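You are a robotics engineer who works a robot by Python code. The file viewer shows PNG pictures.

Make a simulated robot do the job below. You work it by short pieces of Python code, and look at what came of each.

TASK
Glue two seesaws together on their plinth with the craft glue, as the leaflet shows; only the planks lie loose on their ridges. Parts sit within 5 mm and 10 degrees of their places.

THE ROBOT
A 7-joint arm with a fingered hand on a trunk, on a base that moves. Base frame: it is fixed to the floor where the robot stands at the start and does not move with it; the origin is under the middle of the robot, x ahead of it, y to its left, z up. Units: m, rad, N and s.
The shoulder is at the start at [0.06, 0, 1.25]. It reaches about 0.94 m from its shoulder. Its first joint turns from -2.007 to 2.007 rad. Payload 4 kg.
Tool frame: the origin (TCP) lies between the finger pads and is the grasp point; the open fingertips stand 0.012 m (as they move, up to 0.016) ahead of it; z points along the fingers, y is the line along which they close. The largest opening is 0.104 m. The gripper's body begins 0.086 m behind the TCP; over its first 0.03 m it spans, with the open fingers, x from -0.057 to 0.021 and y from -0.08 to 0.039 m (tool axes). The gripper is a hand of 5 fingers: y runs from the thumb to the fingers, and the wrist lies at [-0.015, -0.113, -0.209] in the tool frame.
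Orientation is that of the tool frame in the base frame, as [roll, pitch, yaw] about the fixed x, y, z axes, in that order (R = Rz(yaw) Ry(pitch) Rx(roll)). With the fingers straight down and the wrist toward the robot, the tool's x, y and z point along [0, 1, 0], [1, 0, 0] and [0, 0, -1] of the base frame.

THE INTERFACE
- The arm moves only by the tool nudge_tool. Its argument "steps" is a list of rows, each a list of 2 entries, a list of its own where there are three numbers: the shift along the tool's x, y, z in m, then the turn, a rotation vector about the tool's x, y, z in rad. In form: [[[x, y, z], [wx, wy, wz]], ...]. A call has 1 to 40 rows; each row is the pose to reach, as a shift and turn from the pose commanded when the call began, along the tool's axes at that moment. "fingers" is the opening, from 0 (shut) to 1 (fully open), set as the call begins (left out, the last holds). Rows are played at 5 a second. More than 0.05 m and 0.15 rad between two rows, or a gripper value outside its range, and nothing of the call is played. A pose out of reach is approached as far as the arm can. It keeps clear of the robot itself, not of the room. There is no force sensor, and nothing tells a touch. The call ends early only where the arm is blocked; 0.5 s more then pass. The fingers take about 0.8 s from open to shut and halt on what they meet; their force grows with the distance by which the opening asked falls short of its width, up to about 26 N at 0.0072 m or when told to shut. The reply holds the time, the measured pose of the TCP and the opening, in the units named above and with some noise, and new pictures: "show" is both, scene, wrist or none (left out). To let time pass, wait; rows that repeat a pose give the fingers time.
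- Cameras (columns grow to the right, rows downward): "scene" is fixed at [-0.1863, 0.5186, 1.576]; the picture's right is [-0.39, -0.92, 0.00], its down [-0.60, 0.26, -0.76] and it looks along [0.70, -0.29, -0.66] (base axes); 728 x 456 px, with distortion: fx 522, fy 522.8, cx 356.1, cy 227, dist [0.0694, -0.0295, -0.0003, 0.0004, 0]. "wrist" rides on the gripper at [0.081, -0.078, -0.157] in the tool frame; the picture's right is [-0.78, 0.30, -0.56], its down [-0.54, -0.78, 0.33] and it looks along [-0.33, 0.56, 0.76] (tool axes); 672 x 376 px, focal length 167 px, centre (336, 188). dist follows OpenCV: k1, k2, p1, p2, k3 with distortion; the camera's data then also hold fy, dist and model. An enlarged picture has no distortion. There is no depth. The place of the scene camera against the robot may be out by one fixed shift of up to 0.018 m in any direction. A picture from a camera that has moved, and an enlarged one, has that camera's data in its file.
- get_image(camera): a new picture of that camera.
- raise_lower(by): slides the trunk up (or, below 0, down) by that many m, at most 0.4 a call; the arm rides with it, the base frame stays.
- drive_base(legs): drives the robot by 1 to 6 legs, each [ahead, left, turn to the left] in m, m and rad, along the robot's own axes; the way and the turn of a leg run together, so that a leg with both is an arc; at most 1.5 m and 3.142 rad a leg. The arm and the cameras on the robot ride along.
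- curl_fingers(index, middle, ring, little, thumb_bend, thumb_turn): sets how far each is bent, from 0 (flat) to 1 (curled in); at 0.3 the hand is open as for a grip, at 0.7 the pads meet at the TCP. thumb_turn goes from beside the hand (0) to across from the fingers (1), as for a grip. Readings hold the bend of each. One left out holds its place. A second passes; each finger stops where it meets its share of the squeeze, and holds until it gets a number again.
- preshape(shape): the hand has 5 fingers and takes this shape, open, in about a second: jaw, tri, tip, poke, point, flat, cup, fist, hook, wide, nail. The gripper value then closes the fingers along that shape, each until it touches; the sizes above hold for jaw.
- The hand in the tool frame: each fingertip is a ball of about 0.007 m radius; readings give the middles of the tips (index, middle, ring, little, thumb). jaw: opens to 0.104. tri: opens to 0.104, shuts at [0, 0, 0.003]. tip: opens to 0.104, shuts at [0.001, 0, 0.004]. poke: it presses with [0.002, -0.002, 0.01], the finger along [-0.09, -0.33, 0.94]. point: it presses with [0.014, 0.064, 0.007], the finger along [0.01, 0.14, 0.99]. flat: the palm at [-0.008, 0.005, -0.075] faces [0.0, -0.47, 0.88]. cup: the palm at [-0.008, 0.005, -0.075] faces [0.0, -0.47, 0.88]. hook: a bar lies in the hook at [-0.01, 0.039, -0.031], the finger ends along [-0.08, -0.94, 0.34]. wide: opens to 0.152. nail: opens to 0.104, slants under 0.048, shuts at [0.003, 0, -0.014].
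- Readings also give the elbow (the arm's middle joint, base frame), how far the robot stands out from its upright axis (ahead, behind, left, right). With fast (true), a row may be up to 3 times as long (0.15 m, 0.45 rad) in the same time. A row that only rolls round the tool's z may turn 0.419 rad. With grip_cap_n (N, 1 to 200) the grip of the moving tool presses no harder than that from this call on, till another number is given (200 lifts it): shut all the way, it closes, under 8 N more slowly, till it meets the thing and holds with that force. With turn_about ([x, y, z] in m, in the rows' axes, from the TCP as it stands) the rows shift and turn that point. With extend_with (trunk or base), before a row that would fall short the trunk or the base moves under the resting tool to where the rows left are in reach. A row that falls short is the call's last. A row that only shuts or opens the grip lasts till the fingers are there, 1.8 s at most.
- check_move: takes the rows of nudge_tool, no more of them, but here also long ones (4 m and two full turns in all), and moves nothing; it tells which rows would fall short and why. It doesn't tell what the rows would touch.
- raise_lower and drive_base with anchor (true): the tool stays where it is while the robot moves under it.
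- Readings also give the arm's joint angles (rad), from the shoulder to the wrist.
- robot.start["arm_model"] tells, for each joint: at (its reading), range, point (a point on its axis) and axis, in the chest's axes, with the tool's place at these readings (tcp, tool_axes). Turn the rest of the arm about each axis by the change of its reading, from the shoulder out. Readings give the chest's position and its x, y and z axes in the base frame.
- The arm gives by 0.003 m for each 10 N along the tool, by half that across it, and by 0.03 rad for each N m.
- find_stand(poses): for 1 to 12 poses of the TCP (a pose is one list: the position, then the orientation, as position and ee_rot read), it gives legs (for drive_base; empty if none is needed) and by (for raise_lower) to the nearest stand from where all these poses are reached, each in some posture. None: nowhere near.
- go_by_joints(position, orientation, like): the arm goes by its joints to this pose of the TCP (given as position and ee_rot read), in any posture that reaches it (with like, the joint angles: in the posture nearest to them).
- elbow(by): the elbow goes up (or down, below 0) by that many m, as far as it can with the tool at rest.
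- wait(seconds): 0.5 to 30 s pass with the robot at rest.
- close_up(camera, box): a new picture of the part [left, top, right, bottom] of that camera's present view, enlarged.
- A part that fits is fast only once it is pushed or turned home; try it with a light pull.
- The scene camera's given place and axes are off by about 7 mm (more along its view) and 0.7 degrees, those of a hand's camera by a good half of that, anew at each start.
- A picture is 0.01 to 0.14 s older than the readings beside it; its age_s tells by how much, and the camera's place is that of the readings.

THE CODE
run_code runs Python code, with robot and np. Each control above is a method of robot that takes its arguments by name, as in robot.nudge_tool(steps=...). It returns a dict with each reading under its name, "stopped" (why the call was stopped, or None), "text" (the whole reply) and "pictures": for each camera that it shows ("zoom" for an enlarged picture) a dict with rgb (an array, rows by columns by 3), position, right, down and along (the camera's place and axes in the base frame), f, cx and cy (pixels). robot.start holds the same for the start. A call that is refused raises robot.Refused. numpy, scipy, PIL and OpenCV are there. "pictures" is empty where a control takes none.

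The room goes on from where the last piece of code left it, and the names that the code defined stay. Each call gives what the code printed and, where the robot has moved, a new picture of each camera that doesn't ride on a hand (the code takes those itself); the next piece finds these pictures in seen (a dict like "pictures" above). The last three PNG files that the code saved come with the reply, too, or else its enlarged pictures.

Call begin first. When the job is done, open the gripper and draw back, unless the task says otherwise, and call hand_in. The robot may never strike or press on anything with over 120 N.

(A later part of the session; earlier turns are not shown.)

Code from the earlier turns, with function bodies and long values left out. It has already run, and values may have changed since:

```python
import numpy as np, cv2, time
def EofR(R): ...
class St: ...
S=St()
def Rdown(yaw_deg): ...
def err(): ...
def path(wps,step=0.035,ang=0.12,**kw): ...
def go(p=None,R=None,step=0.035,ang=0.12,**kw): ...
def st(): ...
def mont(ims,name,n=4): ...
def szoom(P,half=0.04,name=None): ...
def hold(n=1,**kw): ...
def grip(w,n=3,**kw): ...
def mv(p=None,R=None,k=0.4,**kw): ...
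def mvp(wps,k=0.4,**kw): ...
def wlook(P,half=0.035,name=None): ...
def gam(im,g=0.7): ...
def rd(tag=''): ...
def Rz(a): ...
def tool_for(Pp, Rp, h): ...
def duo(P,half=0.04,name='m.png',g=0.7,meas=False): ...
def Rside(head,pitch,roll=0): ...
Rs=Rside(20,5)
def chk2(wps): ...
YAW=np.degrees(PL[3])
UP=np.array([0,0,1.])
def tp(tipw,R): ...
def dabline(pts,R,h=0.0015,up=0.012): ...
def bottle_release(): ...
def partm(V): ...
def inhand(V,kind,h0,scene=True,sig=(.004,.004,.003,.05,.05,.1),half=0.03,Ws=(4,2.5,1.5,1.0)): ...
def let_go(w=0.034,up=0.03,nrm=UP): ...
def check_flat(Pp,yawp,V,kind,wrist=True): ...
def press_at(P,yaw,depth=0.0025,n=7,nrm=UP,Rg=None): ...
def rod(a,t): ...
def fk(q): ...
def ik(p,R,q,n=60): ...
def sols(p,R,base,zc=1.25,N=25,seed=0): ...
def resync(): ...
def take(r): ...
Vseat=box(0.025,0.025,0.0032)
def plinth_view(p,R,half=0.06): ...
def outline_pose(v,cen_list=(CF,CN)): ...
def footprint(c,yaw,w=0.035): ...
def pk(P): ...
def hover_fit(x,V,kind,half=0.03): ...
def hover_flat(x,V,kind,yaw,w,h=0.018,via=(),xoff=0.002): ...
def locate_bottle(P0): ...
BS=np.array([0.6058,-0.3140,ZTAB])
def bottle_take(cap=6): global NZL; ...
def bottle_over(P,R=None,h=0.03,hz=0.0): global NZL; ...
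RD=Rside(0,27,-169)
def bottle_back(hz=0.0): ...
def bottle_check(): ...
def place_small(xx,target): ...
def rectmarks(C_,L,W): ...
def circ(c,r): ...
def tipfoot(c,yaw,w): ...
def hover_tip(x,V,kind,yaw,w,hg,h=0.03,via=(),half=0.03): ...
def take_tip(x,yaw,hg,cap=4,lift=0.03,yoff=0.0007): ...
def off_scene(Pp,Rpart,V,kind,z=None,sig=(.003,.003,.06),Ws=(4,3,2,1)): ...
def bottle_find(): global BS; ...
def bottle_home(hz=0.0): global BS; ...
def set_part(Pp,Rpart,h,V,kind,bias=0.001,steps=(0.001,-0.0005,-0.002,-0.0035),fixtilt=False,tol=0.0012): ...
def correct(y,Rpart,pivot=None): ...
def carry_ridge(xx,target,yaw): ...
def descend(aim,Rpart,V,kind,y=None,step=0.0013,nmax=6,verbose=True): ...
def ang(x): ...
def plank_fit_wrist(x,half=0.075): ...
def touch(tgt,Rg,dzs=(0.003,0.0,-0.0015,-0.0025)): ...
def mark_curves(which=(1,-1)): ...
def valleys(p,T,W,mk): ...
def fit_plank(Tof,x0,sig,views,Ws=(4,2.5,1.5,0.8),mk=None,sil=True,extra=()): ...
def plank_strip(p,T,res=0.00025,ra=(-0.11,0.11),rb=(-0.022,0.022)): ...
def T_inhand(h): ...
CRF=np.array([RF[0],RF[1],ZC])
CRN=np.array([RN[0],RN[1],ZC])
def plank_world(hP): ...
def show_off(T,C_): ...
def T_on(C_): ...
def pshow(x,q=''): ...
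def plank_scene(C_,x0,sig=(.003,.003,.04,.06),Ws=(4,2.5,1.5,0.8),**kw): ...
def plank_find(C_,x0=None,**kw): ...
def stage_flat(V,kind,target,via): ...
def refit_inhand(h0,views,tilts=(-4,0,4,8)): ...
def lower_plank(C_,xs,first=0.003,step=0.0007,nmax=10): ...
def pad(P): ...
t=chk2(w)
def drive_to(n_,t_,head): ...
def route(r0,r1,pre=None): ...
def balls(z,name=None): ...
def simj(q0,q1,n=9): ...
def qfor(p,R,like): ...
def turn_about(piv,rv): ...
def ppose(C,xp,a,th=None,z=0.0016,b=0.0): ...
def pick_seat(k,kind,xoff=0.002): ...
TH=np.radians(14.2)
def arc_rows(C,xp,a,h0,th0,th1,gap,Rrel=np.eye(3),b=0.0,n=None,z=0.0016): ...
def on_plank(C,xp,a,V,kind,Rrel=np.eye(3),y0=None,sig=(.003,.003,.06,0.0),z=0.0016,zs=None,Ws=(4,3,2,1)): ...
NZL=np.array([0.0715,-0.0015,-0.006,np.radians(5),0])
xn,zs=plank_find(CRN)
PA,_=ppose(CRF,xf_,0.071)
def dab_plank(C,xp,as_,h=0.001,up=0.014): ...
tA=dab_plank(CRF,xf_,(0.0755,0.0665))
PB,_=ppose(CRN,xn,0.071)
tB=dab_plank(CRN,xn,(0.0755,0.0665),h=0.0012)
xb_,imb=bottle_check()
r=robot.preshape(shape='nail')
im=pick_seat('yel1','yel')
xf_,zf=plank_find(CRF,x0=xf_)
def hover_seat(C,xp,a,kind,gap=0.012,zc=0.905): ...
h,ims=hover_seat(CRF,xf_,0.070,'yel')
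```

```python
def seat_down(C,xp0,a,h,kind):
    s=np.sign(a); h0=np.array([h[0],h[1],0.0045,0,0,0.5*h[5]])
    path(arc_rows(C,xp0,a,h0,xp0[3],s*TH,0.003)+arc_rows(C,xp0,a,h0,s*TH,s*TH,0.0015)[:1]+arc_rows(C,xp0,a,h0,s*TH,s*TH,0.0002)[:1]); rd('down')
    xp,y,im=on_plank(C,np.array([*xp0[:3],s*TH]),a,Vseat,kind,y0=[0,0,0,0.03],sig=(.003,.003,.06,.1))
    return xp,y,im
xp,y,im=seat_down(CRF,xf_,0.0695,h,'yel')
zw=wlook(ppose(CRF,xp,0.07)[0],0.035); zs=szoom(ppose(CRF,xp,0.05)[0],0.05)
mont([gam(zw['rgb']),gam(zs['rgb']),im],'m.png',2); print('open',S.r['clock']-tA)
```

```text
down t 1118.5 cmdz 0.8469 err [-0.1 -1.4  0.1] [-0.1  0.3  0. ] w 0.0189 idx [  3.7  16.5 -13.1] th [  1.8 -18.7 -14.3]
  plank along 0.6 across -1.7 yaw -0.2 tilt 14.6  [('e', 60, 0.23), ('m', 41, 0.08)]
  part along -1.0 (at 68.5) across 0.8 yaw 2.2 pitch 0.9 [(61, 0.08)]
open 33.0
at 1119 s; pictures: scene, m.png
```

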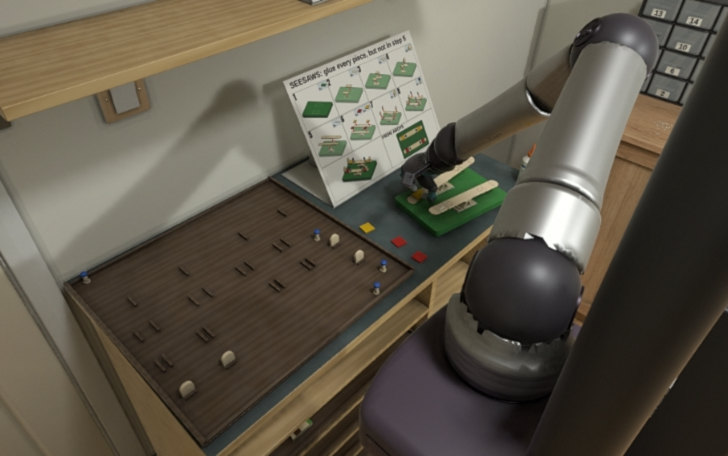

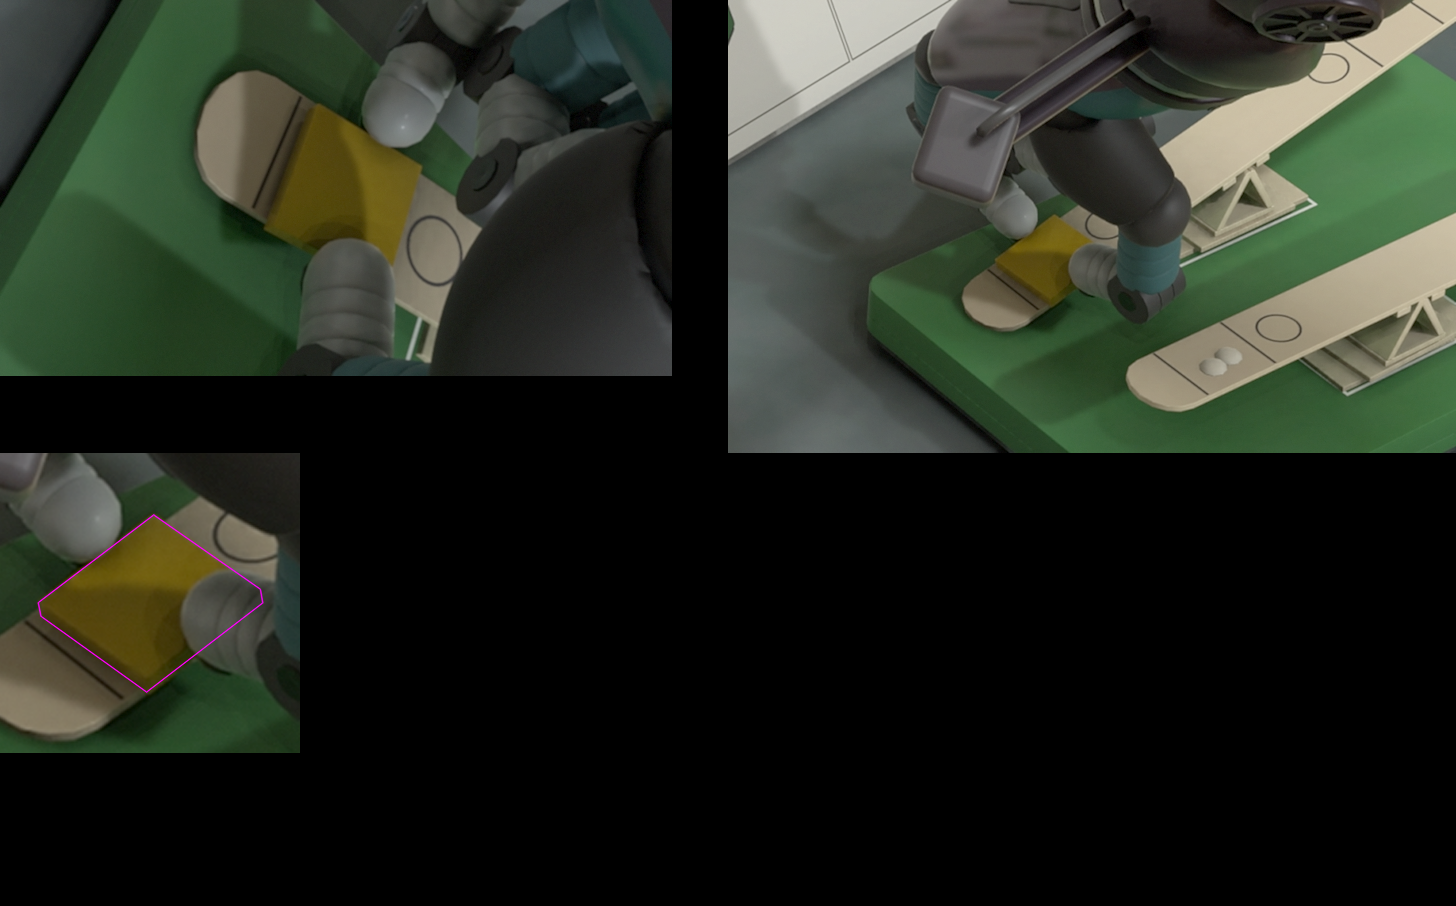

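```python
P,Rq=ppose(CRF,xp,0.0705); nrm=Rq[:,2]
go(S.p+Rq@[0.002,-0.0005,0.0]); hold(1); rd('slid')
xp,y,im=on_plank(CRF,xp,0.0705,Vseat,'yel',y0=[-0.001,0,0.03,0.0],sig=(.003,.003,.06,.03))
go(S.p-nrm*0.002); hold(12); rd('press')
xp,y,im2=on_plank(CRF,xp,0.0705,Vseat,'yel',y0=y,sig=(.003,.003,.06,.03))
go(S.p+nrm*0.0012); grip(0.033,2); rd('open')
xp,y,im3=on_plank(CRF,xp,0.0705,Vseat,'yel',y0=y,sig=(.003,.003,.06,.03))
zw=wlook(P,0.035)
go(S.p+nrm*0.008,step=0.005)
xp,y,im4=on_plank(CRF,xp,0.0705,Vseat,'yel',y0=y,sig=(.003,.003,.06,.03))
mont([im,im2,im3,im4],'n.png',4); mont([gam(zw['rgb'])],'m.png'); print('open',S.r['clock']-tB)
```

```text
slid t 1119.4 cmdz 0.8464 err [-0.2 -0.7  0.6] [0.  0.3 0. ] w 0.0189 idx [  3.7  16.5 -13.1] th [  0.7 -19.5 -14.2]
  plank along 1.5 across -2.8 yaw 0.2 tilt 14.5  [('e', 62, 0.18), ('m', 42, 0.08)]
  part along -1.6 (at 68.9) across 0.7 yaw 2.8 pitch 0.1 [(61, 0.09)]
press t 1122.6 cmdz 0.8444 err [0.3 2.2 2.5] [0.1 0.2 0.1] w 0.0193 idx [  2.7  17.5 -12.6] th [  1.1 -18.8 -14.7]
  plank along 1.7 across -2.8 yaw 0.2 tilt 14.4  [('e', 63, 0.14), ('m', 40, 0.08)]
  part along -0.2 (at 70.3) across 0.2 yaw 3.5 pitch 0.5 [(61, 0.09)]
open t 1124.5 cmdz 0.8456 err [0.6 0.1 0.8] [0.  0.3 0. ] w 0.0322 idx [  2.3  23.8 -12.9] th [  0.8 -24.3 -14.7]
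  plank along 1.7 across -2.8 yaw 0.5 tilt 14.1  [('e', 60, 0.14), ('m', 38, 0.1)]
  part along -0.1 (at 70.4) across 0.2 yaw 3.9 pitch 0.3 [(69, 0.07)]
  plank along 1.8 across -2.7 yaw 0.5 tilt 14.1  [('e', 77, 0.11), ('m', 48, 0.1)]
  part along -0.1 (at 70.4) across 0.1 yaw 3.8 pitch 0.0 [(64, 0.07)]
open 35.69999999999982
at 1126 s; pictures: scene, n.png, m.png
```

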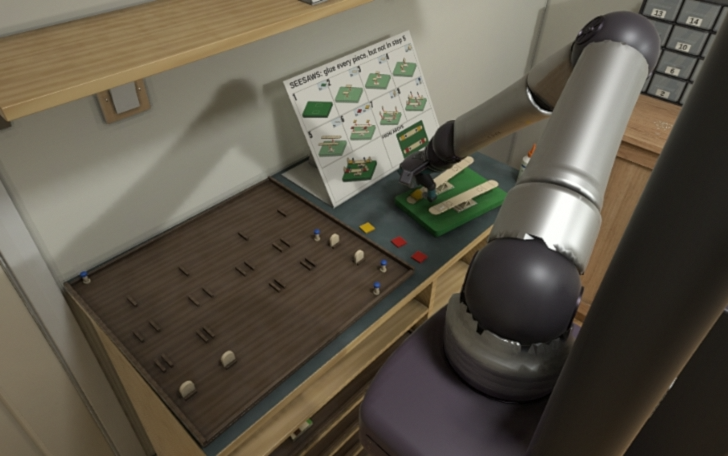

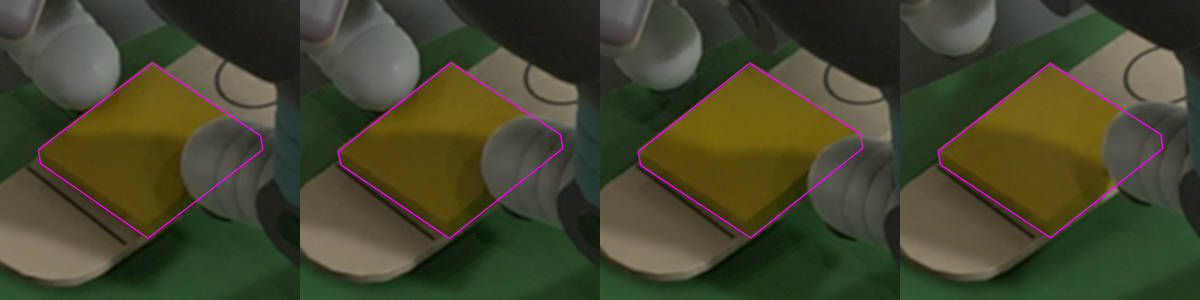

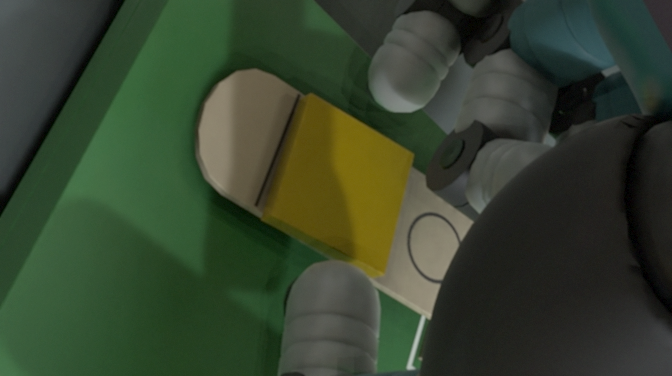

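```python
def press_part(C,xp,a,top,depth=0.003,n=7):
    P,Rq=ppose(C,xp,a,z=0.0016+top); Rg_=tool_for(P,Rq,[0,0,0,0,0,0])[1]
    press_at(P,None,depth=depth,n=n,nrm=Rq[:,2],Rg=Rg_)
go(S.p+nrm*0.006); press_part(CRF,xp,0.0705,0.0032,depth=0.0025,n=6)
xpF,yF,imF=on_plank(CRF,xp,0.0705,Vseat,'yel',y0=y,sig=(.003,.003,.06,.0))
mvp([(np.array([S.p[0],S.p[1],0.90]),Rdown(YAW))],step=0.04,ang=0.145,fingers=0.035/0.104)
im=pick_seat('red1','red')
xn_,zs=plank_find(CRN,x0=xn)
h,ims=hover_seat(CRN,np.array([*xn_[:3],0.0]),0.070,'red')
xn2,zs=plank_find(CRN,x0=xn_)
mont([imF,im]+ims,'n.png',4); print('open',S.r['clock']-tB)
```

```text
press t 1128.7 cmdz 0.8469 err [0.5 1.9 3.6] [ 0.2 -0.2  0.1] w 0.0066 idx [  2.6  11.5 -14.1] th [  2.4 -11.2 -14.5]
  plank along 1.5 across -3.0 yaw 0.5 tilt 14.2  [('e', 89, 0.09), ('m', 44, 0.11)]
  part along -0.3 (at 70.2) across 0.1 yaw 4.0 pitch 0.0 [(80, 0.08)]
fit [0.5371 0.0733 0.8172] 102.6 [(72, 0.32)] moved [ 1.7 -0.2]
down t 1134.4 cmdz 0.8117 err [-0.2 -0.5  1.4] [ 0.1 -0.3  0.1] w 0.0354 idx [  2.4  25.6 -14.5] th [  2.2 -25.8 -15. ]
shut t 1135.4 cmdz 0.8117 err [-0.5 -0.2  0.9] [ 0.1 -0.3  0.1] w 0.0217 idx [  2.6  15.3 -13.7] th [  2.4 -20.  -15. ]
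up t 1136.6 cmdz 0.8357 err [-1.4  1.5  0.2] [ 0.1 -0.3  0.1] w 0.019 idx [  2.7  17.4 -12.5] th [  3.2 -19.5 -14.9]
  plank along 0.1 across 1.8 yaw 0.9 tilt -13.1  [('m', 16, 0.28)]
 t 1138.8 cmdz 0.8750 err [ 0.  -0.1  0.2] [-0.1 -0.1  0. ] w 0.0189 idx [  2.7  17.4 -12.5] th [  3.2 -19.5 -14.9]
in hand [ 2.6 -0.   3.2] [-0.4 19.7 -0.7] [(64, 0.05), (61, 0.07)]
  plank along 1.0 across 0.1 yaw -0.7 tilt 0.4  [('e', 84, 0.08), ('m', 44, 0.12)]
open 48.899999999999864
at 1139 s; pictures: scene, n.png
```

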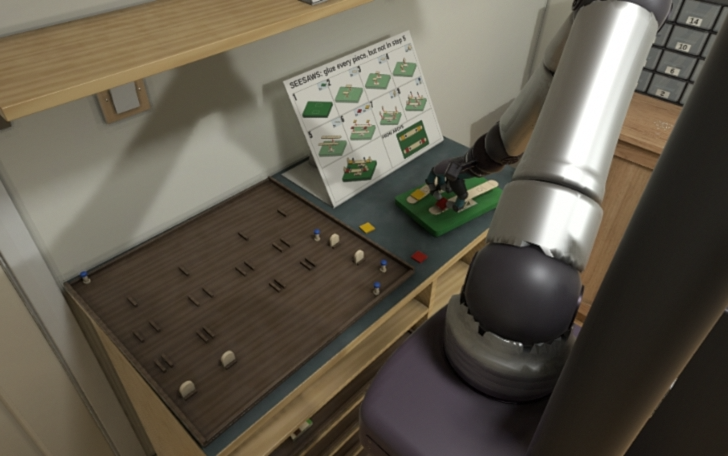

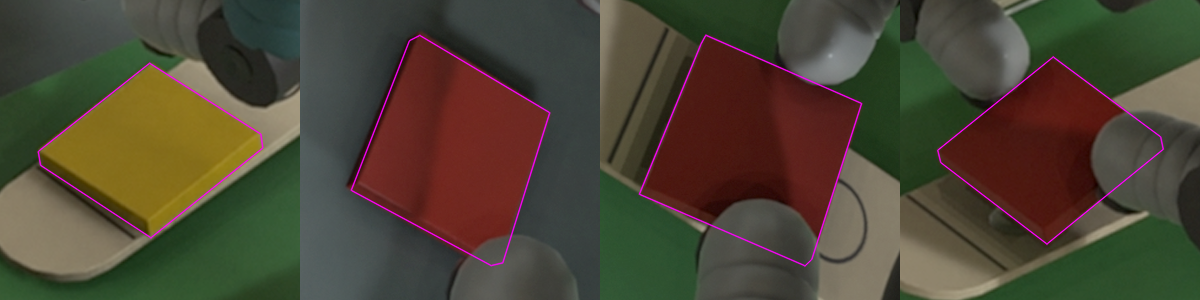

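```python
xp,y,im=seat_down(CRN,xn2,0.070,h,'red')
P,Rq=ppose(CRN,xp,0.0705); nrm=Rq[:,2]
print('open',S.r['clock']-tB)
d=np.array([0.0700-(0.070+y[0]),-y[1]])
if np.linalg.norm(d)>0.0015:
    go(S.p+Rq@[d[0],d[1],0.0]); rd('slid')
go(S.p-nrm*0.0018); hold(8); rd('press')
xp,y,im2=on_plank(CRN,xp,0.0705,Vseat,'red',y0=[0,0,y[2],0],sig=(.003,.003,.06,.03))
zw=wlook(P,0.035)
mont([im,im2],'n.png',4); mont([gam(zw['rgb'])],'m.png')
```

```text
down t 1141.2 cmdz 0.8465 err [0.2 1.9 0.8] [ 0.1 -0.  -0.1] w 0.019 idx [  2.7  17.4 -12.5] th [  3.2 -19.5 -14.9]
  plank along 2.1 across -0.1 yaw -0.0 tilt 14.5  [('e', 40, 0.09), ('m', 28, 0.22)]
  part along 0.3 (at 70.3) across -0.8 yaw -0.2 pitch -0.4 [(61, 0.06)]
open 51.299999999999955
press t 1143.3 cmdz 0.8447 err [-0.1  2.3  2.5] [ 0.1 -0.1 -0. ] w 0.0195 idx [  2.7  17.4 -12.5] th [  3.2 -19.5 -14.9]
  plank along 2.3 across -0.0 yaw 0.3 tilt 14.1  [('e', 41, 0.11), ('m', 26, 0.2)]
  part along -0.2 (at 70.3) across -0.7 yaw -0.5 pitch -0.2 [(61, 0.06)]
at 1143 s; pictures: scene, n.png, m.png
```

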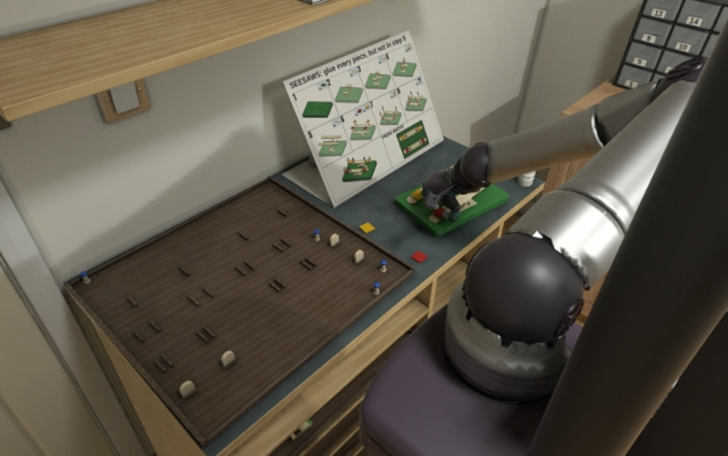

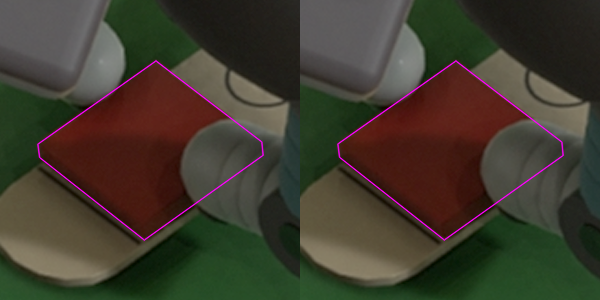

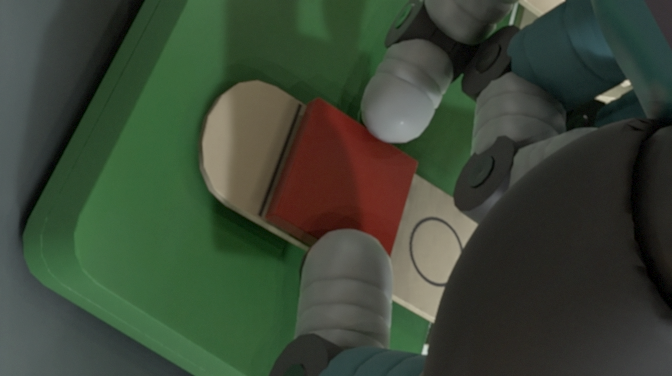

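```python
go(S.p+nrm*0.0012); grip(0.033,2); rd('open')
go(S.p+nrm*0.006,step=0.004)
xp,y,im3=on_plank(CRN,xp,0.0705,Vseat,'red',y0=y,sig=(.003,.003,.06,.03))
assert np.abs(y[:2]).max()<0.003
go(S.p+nrm*0.008); press_part(CRN,xp,0.0705,0.0032,depth=0.002,n=7)
mvp([(np.array([S.p[0],S.p[1],0.92]),S.R),(np.array([0.56,-0.22,0.99]),Rdown(5))],step=0.04,ang=0.145)
xn,yN,imN=on_plank(CRN,xp,0.0705,Vseat,'red',y0=y,sig=(.003,.003,.06,.0))
xf_,yF,imF=on_plank(CRF,xpF,0.0705,Vseat,'yel',y0=yF,sig=(.003,.003,.06,.0))
xn,zs=plank_find(CRN,x0=xn); xf_,zf=plank_find(CRF,x0=xf_)
mont([gam(zs['rgb']),gam(zf['rgb'])],'m.png',2)
```

```text
open t 1145.1 cmdz 0.8459 err [ 0.   0.8 -0.1] [ 0.1 -0.  -0.1] w 0.0326 idx [  1.9  23.7 -13.7] th [  1.8 -25.7 -15.1]
  plank along 2.7 across 0.0 yaw 1.0 tilt 13.7  [('e', 52, 0.06), ('m', 32, 0.18)]
  part along -0.3 (at 70.2) across -0.9 yaw -0.6 pitch 0.1 [(65, 0.04)]
press t 1149.2 cmdz 0.8476 err [0.4 0.8 0.1] [ 0.  -0.1 -0. ] w 0.0067 idx [  2.8  10.1 -14.4] th [  3.1 -11.5 -15.1]
  plank along 2.1 across 0.0 yaw 0.5 tilt 14.2  [('e', 99, 0.05), ('m', 61, 0.05)]
  part along -0.3 (at 70.2) across -0.9 yaw -0.4 pitch 0.1 [(80, 0.05)]
  plank along 1.6 across -3.0 yaw 0.5 tilt 14.2  [('e', 103, 0.09), ('m', 59, 0.08)]
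  part along -0.2 (at 70.3) across 0.1 yaw 4.0 pitch 0.0 [(80, 0.05)]
  plank along 2.1 across 0.0 yaw 0.5 tilt 14.3  [('e', 103, 0.06), ('m', 61, 0.07)]
  plank along 1.4 across -3.0 yaw 0.6 tilt 14.1  [('e', 102, 0.09), ('m', 59, 0.09)]
at 1153 s; pictures: scene, m.png
```

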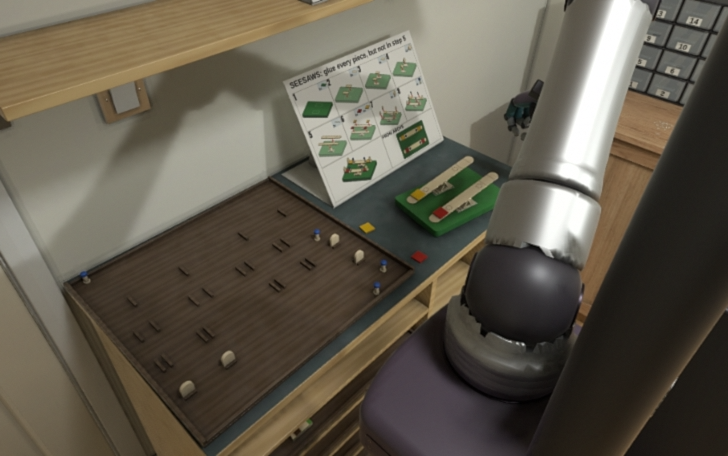

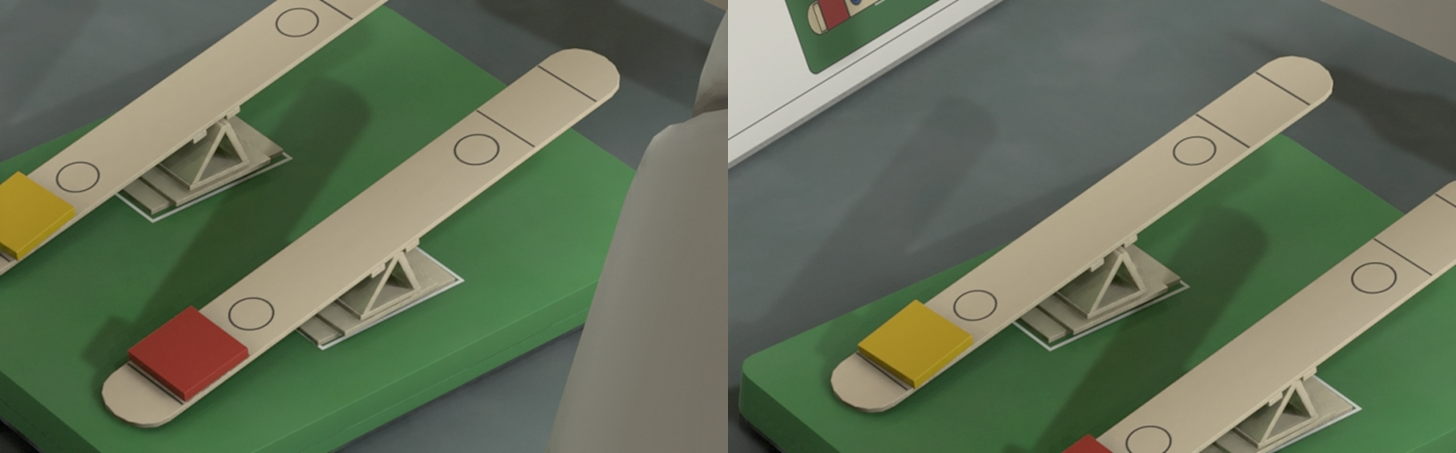

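```python
bottle_find(); print(BS)
bottle_take()
PA,_=ppose(CRF,xf_,-0.071)
bottle_over(PA,R=RD,h=0.022,hz=0.05)
xf_,zf=plank_find(CRF,x0=xf_)
duo(PA+UP*0.01,0.05,'m.png');
```

```text
bottle [ 0.6066 -0.3131] [(69, 0.28), (72, 0.25), (70, 0.19)]
bottle [ 0.6066 -0.3154] [(33, 0.18), (70, 0.29), (76, 0.06)]
edge gap 0.03621541844341364
[ 0.6061 -0.3132  0.8172]
t 1161.9 p [0.5381, -0.3368, 0.8688] w 0.0632 err mm [-0.9  0.3  1.4] deg [-0.03 -0.06  0.08] 
  q [1.731, 1.646, 0.389, 0.96, 1.82, 0.956, -1.255] elbow [0.1554, -0.1496, 1.1521] trunk [-0.756, 0.234] base [0.0249, 0.1705, 0.385]
shut t 1167.1 cmdz 0.8601 err [-0.6  0.6 -0.4] [ 0.1 -0.   0. ] w 0.0311 idx [ 9.5 22.8  3.9] th [ -0.5 -23.8   2.7]
t 1175.4 p [0.6973, -0.1725, 0.9657] w 0.0307 err mm [-0.3 -0.2 -0.5] deg [ 0.01  0.06 -0.09] 
  q [0.848, 1.681, -1.349, 0.756, 2.717, 1.801, -3.018] elbow [0.3901, 0.0337, 1.1372] trunk [-0.756, 0.234] base [0.0249, 0.1705, 0.385]
tip in tool [74.4 -0.2 -5.2] [-0.1  2.8] [(68, 0.17), (60, 0.07)] tip world [ 0.6597 -0.1582  0.9034]
  plank along 1.7 across -2.9 yaw 0.7 tilt 13.7  [('e', 68, 0.1), ('m', 25, 0.08)]
at 1175 s; pictures: scene, n.png, m.png
```

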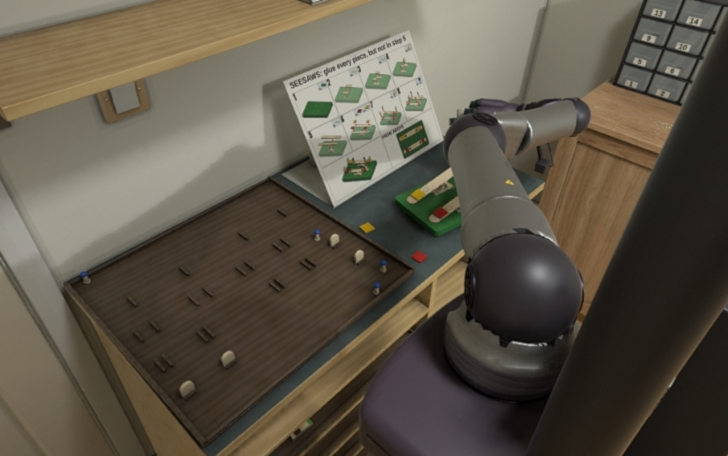

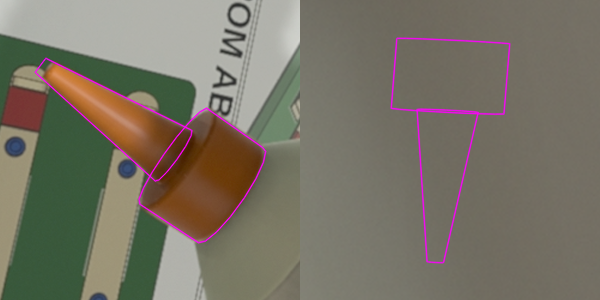

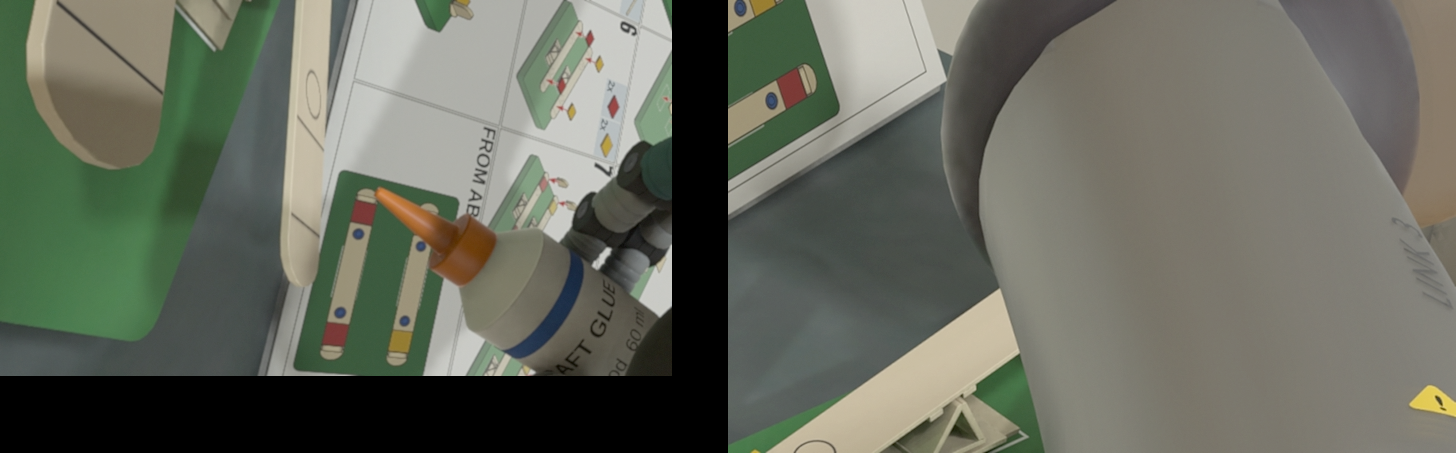

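```python
xf_=np.array([0.0015,-0.003,np.radians(0.55),np.radians(14.2)])
PA,_=ppose(CRF,xf_,-0.071); PB,_=ppose(CRN,xn,-0.071); hz=0.05; ptb,Rtb=S.bgrasp
w=[tp(PA,RD),tp(PA+UP*0.02,RD),tp(PB+UP*0.02,RD),tp(PB,RD),tp([PB[0],PB[1],0.915+hz],RD),tp([0.585,-0.11,0.93+hz],Rside(4,28,-130)),tp([0.57,-0.13,0.975+hz],Rside(8,28,-80)),([0.585,-0.27,0.96+hz],Rside(15,12,-25)),(ptb+[0,0,0.06+hz],Rtb),(ptb,Rtb)]
t=chk2(w); print(t); assert t.startswith('every')
NZL[:3]=[0.0738,-0.0003,-0.0048]
tA=dab_plank(CRF,xf_,(-0.0755,-0.0665),h=0.0015,up=0.016); rd()
zw=wlook(PA,0.03); mont([gam(zw['rgb'])],'m.png')
```

```text
would fall short: row 3, 4, 5, 6 (row 3: joint 5, 6, 7 at its end (1 is at the shoulder); short by 0.012 m and 0.017 rad; another posture of the arm reaches the last pose; with extend_with the robot looks for a place from which the rows are in reach)
Traceback (most recent call last):
  File "code195", line 4, in <module>
    t=chk2(w); print(t); assert t.startswith('every')
                                ~~~~~~~~~~~~^^^^^^^^^
AssertionError
at 1175 s; pictures: scene
```

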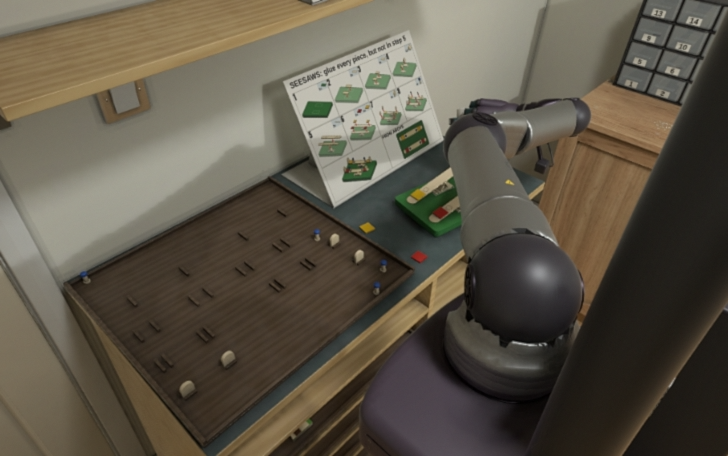

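```python
def best_posture(p,R,base,zc,cond=lambda q:q[2]>0.2,N=40):
    o=[s for s in sols(p,R,base,zc=zc,N=N) if cond(s[1])]
    return o[0] if o else None
b0=S.r['robot x, y, heading']
for nm,base in (('here',b0),('right',[0.06,0.03,0.2]),('orig',[0,0,0])):
  for hd,rl in ((0,-169),(-10,-160),(10,-160),(0,-155)):
    out=[]
    for P_ in (PA,PB):
        o=best_posture(*tp(P_,Rside(hd,27,rl)),base,1.18,cond=lambda q:q[2]>0.2 and q[6]<0,N=14)
        out.append(None if o is None else (round(o[0],2),o[1].round(1).tolist()))
    print(nm,hd,rl,out)
```

```text
here 0 -169 [(np.float64(0.35), [1.5, 1.9, 2.0, 0.7, -0.8, 1.2, -2.6]), (np.float64(0.26), [1.7, 2.2, 2.3, 1.0, -1.2, 1.4, -2.5])]
here -10 -160 [(np.float64(0.31), [1.6, 2.1, 2.1, 0.9, -1.0, 1.0, -2.4]), (np.float64(0.18), [1.8, 2.3, 2.4, 1.1, -1.3, 1.2, -2.3])]
here 10 -160 [None, (np.float64(0.33), [1.6, 2.0, 2.2, 0.7, -1.0, 1.5, -2.6])]
here 0 -155 [(np.float64(0.42), [1.5, 2.0, 2.1, 0.6, -0.8, 1.2, -2.6]), (np.float64(0.25), [1.7, 2.2, 2.3, 0.9, -1.1, 1.3, -2.4])]
right 0 -169 [(np.float64(0.41), [1.5, 2.3, 2.1, 1.4, -1.3, 1.0, -2.2]), (np.float64(0.16), [1.6, 2.5, 2.3, 1.6, -1.5, 1.3, -2.2])]
right -10 -160 [(np.float64(0.23), [1.7, 2.2, 1.7, 1.5, -1.1, 0.6, -2.1]), (np.float64(0.25), [1.7, 1.4, 0.8, 1.7, -2.0, -0.6, -0.6])]
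right 10 -160 [(np.float64(0.46), [1.5, 2.2, 2.1, 1.2, -1.1, 1.1, -2.3]), (np.float64(0.23), [1.6, 2.5, 2.3, 1.4, -1.3, 1.4, -2.2])]
right 0 -155 [(np.float64(0.35), [1.6, 2.3, 2.0, 1.4, -1.1, 0.9, -2.2]), (np.float64(0.1), [1.9, 2.4, 2.0, 1.6, -1.2, 1.0, -2.1])]
orig 0 -169 [(np.float64(0.67), [1.2, 2.0, 1.7, 1.3, -1.0, 0.7, -2.3]), (np.float64(0.48), [1.5, 2.2, 1.8, 1.6, -1.2, 0.8, -2.2])]
orig -10 -160 [(np.float64(1.02), [0.9, 1.3, 0.5, 1.5, -1.5, -0.8, -0.6]), (np.float64(0.71), [1.2, 1.3, 0.7, 1.7, -1.7, -0.7, -0.7])]
orig 10 -160 [(np.float64(0.59), [1.2, 2.1, 1.9, 1.1, -0.8, 0.9, -2.4]), (np.float64(0.51), [1.4, 2.2, 1.9, 1.4, -1.0, 1.0, -2.3])]
orig 0 -155 [(np.float64(0.84), [1.1, 1.4, 0.8, 1.3, -2.0, -0.8, -0.3]), (np.float64(0.42), [1.5, 2.2, 1.8, 1.5, -1.0, 0.7, -2.2])]
at 1175 s; pictures: none, as the robot has not moved
```

```python
w=[tp([PA[0],PA[1],0.965],RD),tp([0.60,-0.13,0.98],Rside(4,28,-130)),tp([0.57,-0.13,1.025],Rside(8,28,-80)),(np.array([0.575,-0.17,1.02]),Rside(10,20,-40))]
t=chk2(w); print(t); assert t.startswith('every')
mvp(w,step=0.035,ang=0.12); st()
b=S.r['robot x, y, heading']; d=Rz(-b[2])@np.array([-b[0],-b[1],0])
r=robot.drive_base(legs=[[float(d[0]),float(d[1]),0],[0,0,float(-b[2])]],anchor=True); take(r); st()
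```

```text
every row is in reach
t 1180.4 p [0.5751, -0.1722, 1.0195] w 0.0304 err mm [ 0.1 -1.3 -0.3] deg [0.04 0.14 0.  ] 
  q [1.134, 1.08, -0.175, 1.758, 2.632, 1.464, -2.047] elbow [0.3054, -0.022, 1.3432] trunk [-0.756, 0.234] base [0.0249, 0.1705, 0.385]
t 1187.6 p [0.5776, -0.1636, 1.0194] w 0.0315 err mm [0. 0. 0.] deg [0. 0. 0.] 
  q [0.763, 1.052, 0.326, 2.098, 2.845, 1.562, -2.604] elbow [0.2834, -0.2022, 1.3514] trunk [-0.757, 0.233] base [-0.0, -0.0008, 0.011]
at 1188 s; pictures: scene
```

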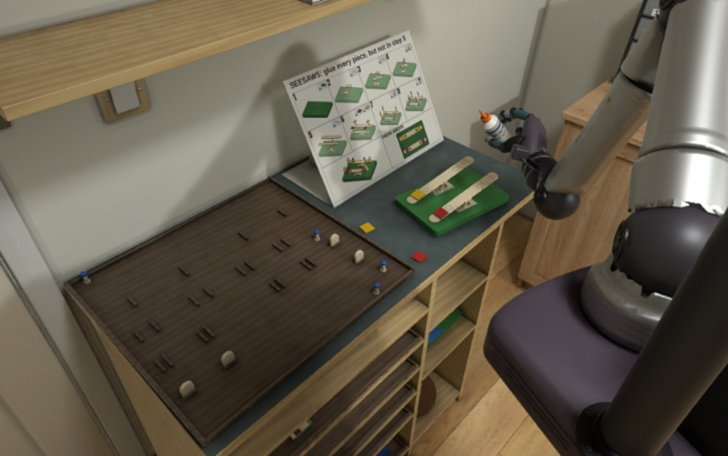

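```python
print('home:',chk2([([0.585,-0.27,1.0],Rside(15,12,-25)),(ptb+[0,0,0.1],Rtb),(ptb,Rtb),(ptb-0.07*Rtb[:,2],Rtb),(ptb-0.07*Rtb[:,2]+UP*0.11,Rtb),([0.54,-0.25,1.0],Rside(15,50,-50))]))
w=[tp([0.57,-0.13,1.02],Rside(8,28,-80)),tp([0.58,-0.11,0.97],Rside(4,28,-130)),tp(PA+UP*0.07,RD),tp(PA,RD),tp(PA+UP*0.02,RD),tp(PB+UP*0.02,RD),tp(PB,RD)]
print('dab:',chk2(w))
qn=np.array(S.r['joint angles']); q1,ok=qfor(S.p,S.R,[qn[0],qn[1],qn[2],qn[3],qn[4]-np.pi,-qn[5],qn[6]+np.pi]); print(q1,ok); simj(qn,q1)
```

```text
home: every row is in reach
dab: would fall short: row 4, 6, 7 (row 4: joint 5, 7 at its end (1 is at the shoulder); short by 0.014 m and 0.017 rad; another posture of the arm reaches the last pose; with extend_with the robot looks for a place from which the rows are in reach)
[ 0.7571  1.0602  0.3277  2.0925 -0.2935 -1.5649  0.5328] True
tcp [ 0.58 -0.17  1.02] n 0.47 cam [ 0.42 -0.07  1.1 ] wrist [ 0.34 -0.13  1.01] elb [ 0.28 -0.21  1.35]
tcp [ 0.56 -0.05  0.97] n 0.50 cam [ 0.41 -0.07  1.1 ] wrist [ 0.34 -0.13  1.01] elb [ 0.28 -0.21  1.35]
tcp [0.5  0.02 0.91] n 0.46 cam [ 0.43 -0.05  1.08] wrist [ 0.34 -0.13  1.01] elb [ 0.28 -0.21  1.35]
tcp [0.42 0.02 0.84] n 0.39 cam [ 0.43 -0.04  1.04] wrist [ 0.34 -0.13  1.01] elb [ 0.28 -0.21  1.35]
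tcp [ 0.37 -0.04  0.79] n 0.32 cam [ 0.43 -0.04  0.98] wrist [ 0.34 -0.13  1.01] elb [ 0.28 -0.21  1.35]
tcp [ 0.38 -0.13  0.78] n 0.30 cam [ 0.44 -0.06  0.96] wrist [ 0.34 -0.13  1.01] elb [ 0.28 -0.21  1.35]
tcp [ 0.45 -0.2   0.81] n 0.33 cam [ 0.46 -0.08  0.97] wrist [ 0.34 -0.13  1.01] elb [ 0.28 -0.21  1.35]
tcp [ 0.53 -0.21  0.9 ] n 0.41 cam [ 0.46 -0.08  1.03] wrist [ 0.34 -0.13  1.01] elb [ 0.28 -0.21  1.35]
tcp [ 0.58 -0.16  1.02] n 0.47 cam [ 0.42 -0.07  1.1 ] wrist [ 0.34 -0.13  1.01] elb [ 0.28 -0.21  1.35]
at 1188 s; pictures: scene
```

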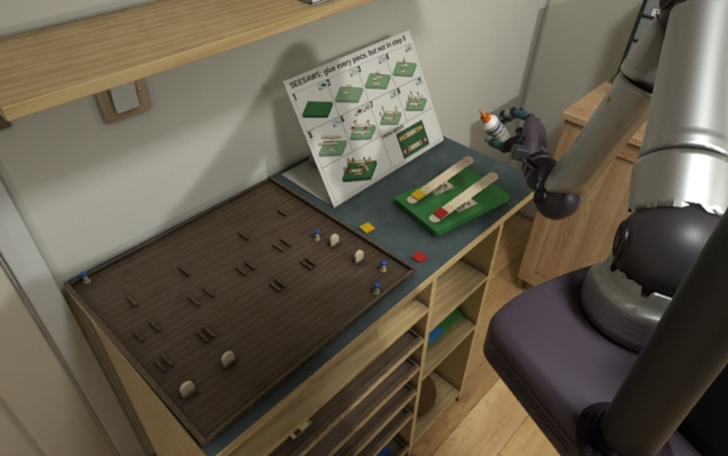

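```python
mvp([([0.585,-0.27,1.0],Rside(15,12,-25)),(ptb+[0,0,0.1],Rtb),(ptb+[0,0,0.008],Rtb,0.018)],step=0.03,ang=0.12)
for dz in (0.002,-0.001,-0.003,-0.005):
    go(ptb+[0,0,dz],Rtb,step=0.004); rd(dz)
    if err()[0][2]>1.3 and dz<0: break
bottle_release(); xb_,imb=bottle_check()
mv([0.56,-0.2,1.02],Rdown(0),step=0.045,ang=0.14); st()
qn=np.array(S.r['joint angles']); q1,ok=qfor(S.p,S.R,[qn[0],qn[1],qn[2],qn[3],qn[4]-np.pi,-qn[5],qn[6]+np.pi]); print(q1,ok); simj(qn,q1)
mont([imb],'m.png')
```

```text
0.002 t 1191.8 cmdz 0.8621 err [-1.7  0.  -0.6] [ 0.2  0.1 -0.1] w 0.0315 idx [ 9.8 21.8  4.1] th [ -0.5 -23.7   3.5]
-0.001 t 1192.5 cmdz 0.8591 err [ 0.4  0.9 -1.2] [ 0.2  0.1 -0.1] w 0.0315 idx [ 9.8 21.8  4.1] th [ -0.5 -23.7   3.5]
-0.003 t 1192.9 cmdz 0.8571 err [0.  0.2 0.3] [ 0.1  0.1 -0. ] w 0.0315 idx [ 9.8 21.8  4.1] th [  1.  -23.7   3.3]
-0.005 t 1193.6 cmdz 0.8551 err [0.7 0.2 2.1] [-0.1 -0.  -0. ] w 0.0315 idx [ 9.8 21.8  4.1] th [  1.9 -24.4   2.9]
bottle(scene) [ 0.6076 -0.3157] [(59, 0.32), (41, 0.23), (60, 0.06)]
t 1202.4 p [0.5602, -0.1989, 1.0199] w 0.0639 err mm [ 0.1  0.7 -0.1] deg [ 0.14 -0.02 -0.03] 
  q [0.433, 0.571, -0.117, 1.768, 1.054, 0.414, -1.405] elbow [0.2316, -0.0755, 1.4714] trunk [-0.757, 0.233] base [-0.0, -0.0008, 0.011]
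[ 0.4278  0.5791 -0.12    1.7583 -2.0925 -0.4153  1.7442] True
tcp [ 0.56 -0.2   1.02] n 0.44 cam [ 0.48 -0.1   1.18] wrist [ 0.44 -0.21  1.23] elb [ 0.23 -0.08  1.47]
tcp [ 0.54 -0.23  1.01] n 0.41 cam [ 0.49 -0.11  1.16] wrist [ 0.44 -0.21  1.23] elb [ 0.23 -0.08  1.47]
tcp [ 0.53 -0.26  1.01] n 0.39 cam [ 0.49 -0.12  1.15] wrist [ 0.44 -0.21  1.23] elb [ 0.23 -0.08  1.47]
tcp [ 0.54 -0.29  1.03] n 0.39 cam [ 0.5  -0.13  1.15] wrist [ 0.44 -0.21  1.23] elb [ 0.23 -0.08  1.47]
tcp [ 0.56 -0.29  1.04] n 0.41 cam [ 0.51 -0.13  1.15] wrist [ 0.44 -0.21  1.23] elb [ 0.23 -0.08  1.47]
tcp [ 0.58 -0.28  1.05] n 0.43 cam [ 0.51 -0.13  1.16] wrist [ 0.45 -0.21  1.23] elb [ 0.23 -0.08  1.47]
tcp [ 0.59 -0.26  1.05] n 0.45 cam [ 0.51 -0.12  1.16] wrist [ 0.45 -0.21  1.23] elb [ 0.23 -0.08  1.47]
tcp [ 0.59 -0.22  1.04] n 0.46 cam [ 0.49 -0.11  1.17] wrist [ 0.45 -0.21  1.23] elb [ 0.23 -0.08  1.47]
tcp [ 0.56 -0.2   1.02] n 0.44 cam [ 0.48 -0.1   1.18] wrist [ 0.45 -0.21  1.23] elb [ 0.23 -0.08  1.47]
at 1202 s; pictures: scene, m.png
```

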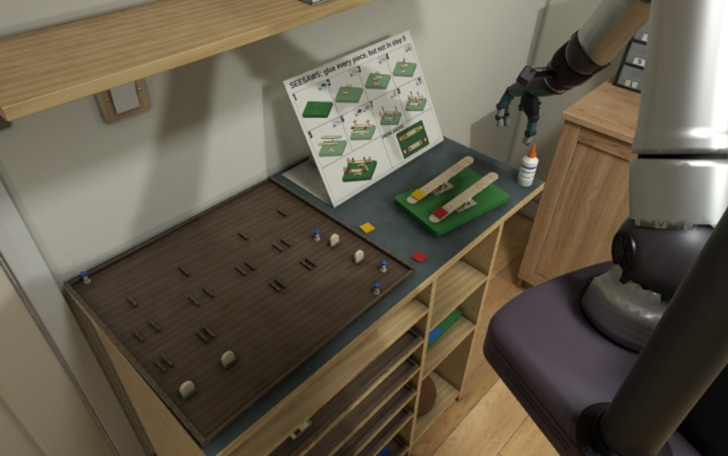

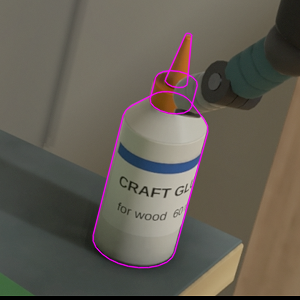

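```python
r=robot.go_by_joints(position=[0.56,-0.2,1.02],orientation=[float(a) for a in EofR(Rdown(0))],like=[float(a) for a in q1]); take(r); st()
r=robot.raise_lower(by=0.06,anchor=True); take(r); st()
def bottle_route(Ps,hz):
    ps=BS+[0,0,0.043]-0.001*Rs[:,2]; pre=ps-0.07*Rs[:,2]
    w=[([0.53,-0.32,1.0],Rside(20,45,-45)),(pre+[0,0,0.11],Rs),(pre,Rs),(ps,Rs),(ps+[0,0,0.1+hz],Rs),([0.58,-0.2,0.96+hz],Rside(10,15,-30)),tp([0.57,-0.12,0.965+hz],Rside(8,28,-80)),tp([0.58,-0.11,0.915+hz],Rside(4,28,-130))]
    for P_ in Ps: w+=[tp(P_+[0,0,0.03],RD),tp(P_,RD)]
    return w+[tp([0.585,-0.11,0.93+hz],Rside(4,28,-130))]
print(chk2(bottle_route([PA,PB],0.05)))
```

```text
t 1207.0 p [0.56, -0.1988, 1.0195] w 0.0639 err mm [0. 0. 0.] deg [0. 0. 0.] 
  q [0.374, 0.574, -0.194, 1.768, -2.028, -0.445, 1.703] elbow [0.2389, -0.0662, 1.4693] trunk [-0.757, 0.233] base [-0.0, -0.0008, 0.011]
t 1208.6 p [0.5606, -0.2004, 1.0187] w 0.0639 err mm [0. 0. 0.] deg [0. 0. 0.] 
  q [0.51, 0.696, -0.019, 1.778, -1.822, -0.325, 1.422] elbow [0.2552, -0.1041, 1.5048] trunk [-0.817, 0.173] base [-0.0, -0.0008, 0.011]
every row is in reach
at 1209 s; pictures: scene
```

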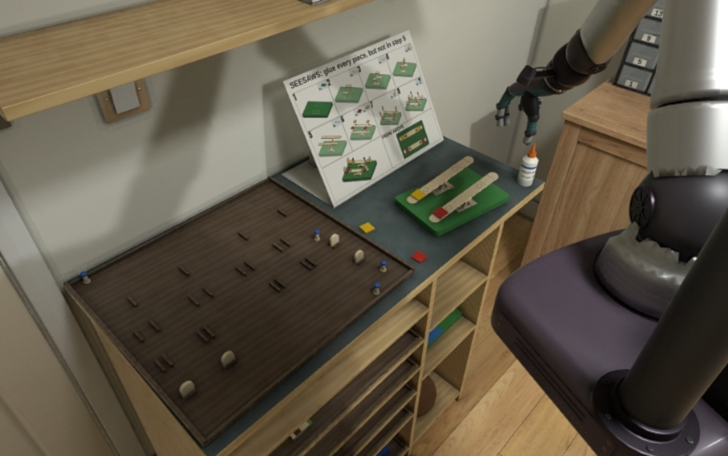

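```python
xn,zs=plank_find(CRN,x0=xn); xf_,zf=plank_find(CRF,x0=xf_)
bottle_find(); print(BS)
bottle_take()
PA,_=ppose(CRF,xf_,-0.071); PB,_=ppose(CRN,xn,-0.071)
bottle_over(PA,R=RD,h=0.022,hz=0.05)
ptb,Rtb=S.bgrasp; hz=0.05
w=[tp(PA,RD),tp(PA+UP*0.02,RD),tp(PB+UP*0.02,RD),tp(PB,RD),tp([PB[0],PB[1],0.915+hz],RD),tp([0.585,-0.11,0.93+hz],Rside(4,28,-130)),tp([0.57,-0.13,0.975+hz],Rside(8,28,-80)),([0.585,-0.27,0.96+hz],Rside(15,12,-25)),(ptb+[0,0,0.06+hz],Rtb),(ptb,Rtb)]
print(chk2(w))
duo(PA+UP*0.01,0.05,'m.png');
```

```text
plank along 2.1 across 0.0 yaw 0.5 tilt 14.3  [('e', 104, 0.06), ('m', 61, 0.07)]
  plank along 1.4 across -3.0 yaw 0.6 tilt 14.1  [('e', 101, 0.09), ('m', 59, 0.1)]
bottle [ 0.6079 -0.3133] [(71, 0.3), (71, 0.24), (68, 0.18)]
bottle [ 0.6074 -0.3156] [(60, 0.3), (71, 0.34), (73, 0.08)]
edge gap 0.037131613273905684
[ 0.6072 -0.3133  0.8172]
t 1217.3 p [0.5401, -0.3382, 0.8687] w 0.0617 err mm [-0.4 -0.4  1.4] deg [-0.11 -0.06  0.09] 
  q [1.274, 1.702, 0.417, 1.401, -0.976, -1.141, 1.309] elbow [0.1681, -0.3288, 1.1885] trunk [-0.817, 0.173] base [-0.0, -0.0008, 0.011]
shut t 1222.2 cmdz 0.8600 err [ 0.  -0.9 -1.1] [-0.1  0.   0. ] w 0.0312 idx [ 8.6 20.7  4.5] th [  0.3 -25.    3.3]
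t 1229.5 p [0.6967, -0.1745, 0.9675] w 0.0304 err mm [-0.7 -1.4  0.6] deg [-0.16 -0.13  0.2 ] 
  q [0.48, 1.265, -0.171, 1.279, -1.316, -1.269, -0.494] elbow [0.3582, -0.1494, 1.3395] trunk [-0.817, 0.173] base [-0.0, -0.0008, 0.011]
tip in tool [72.8 -2.  -9.6] [4.3 0.4] [(70, 0.23), (75, 0.15), (50, 0.1), (63, 0.13)] tip world [ 0.6562 -0.1614  0.9071]
every row is in reach
at 1229 s; pictures: scene, n.png, m.png
```

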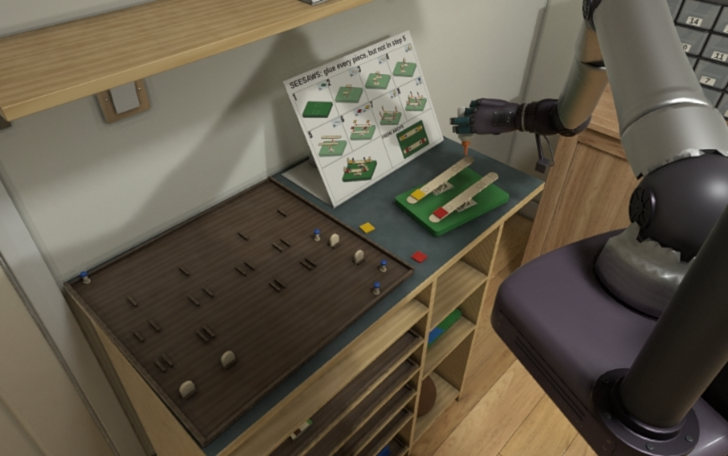

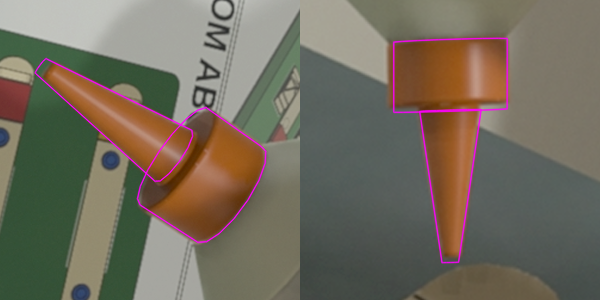

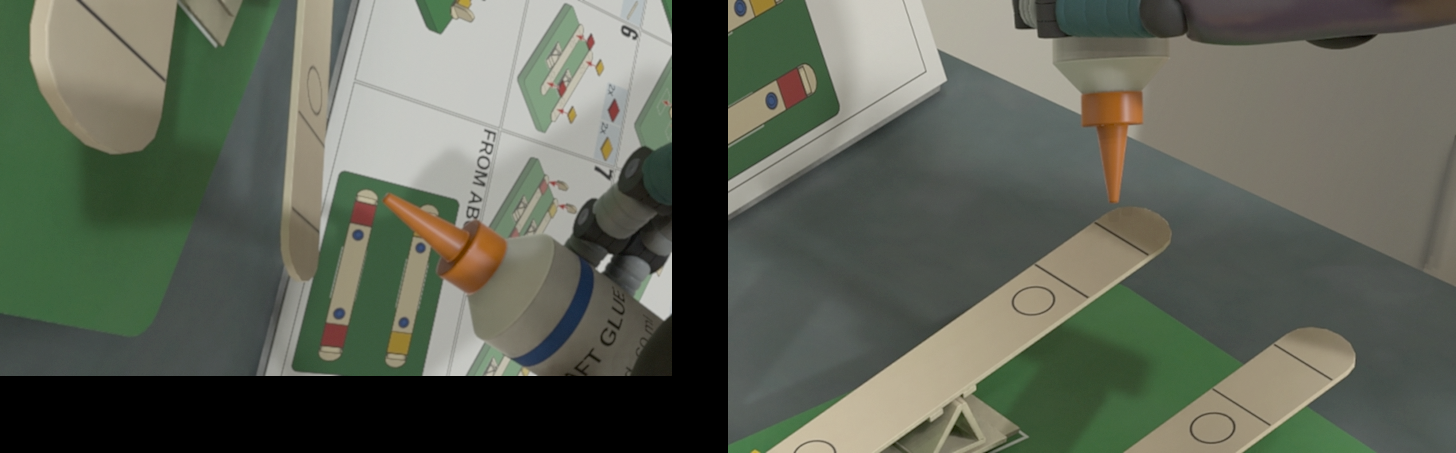

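```python
tA=dab_plank(CRF,xf_,(-0.0755,-0.0665),h=0.0013,up=0.018); za=szoom(PA,0.03)
mvp([tp(PB+UP*0.02,RD)],step=0.03)
tB=dab_plank(CRN,xn,(-0.0755,-0.0665),h=0.0013,up=0.018); rd()
zb=szoom(PB,0.03); zw=wlook(PB,0.03)
mont([gam(za['rgb']),gam(zb['rgb']),gam(zw['rgb'])],'m.png',2)
```

```text
t 1237.5 cmdz 0.9610 err [-0.5  0.1  0.6] [-0.1 -0.1 -0.3] w 0.031 idx [ 8.6 20.7  4.5] th [  0.3 -25.    3.3]
at 1238 s; pictures: scene, m.png
```

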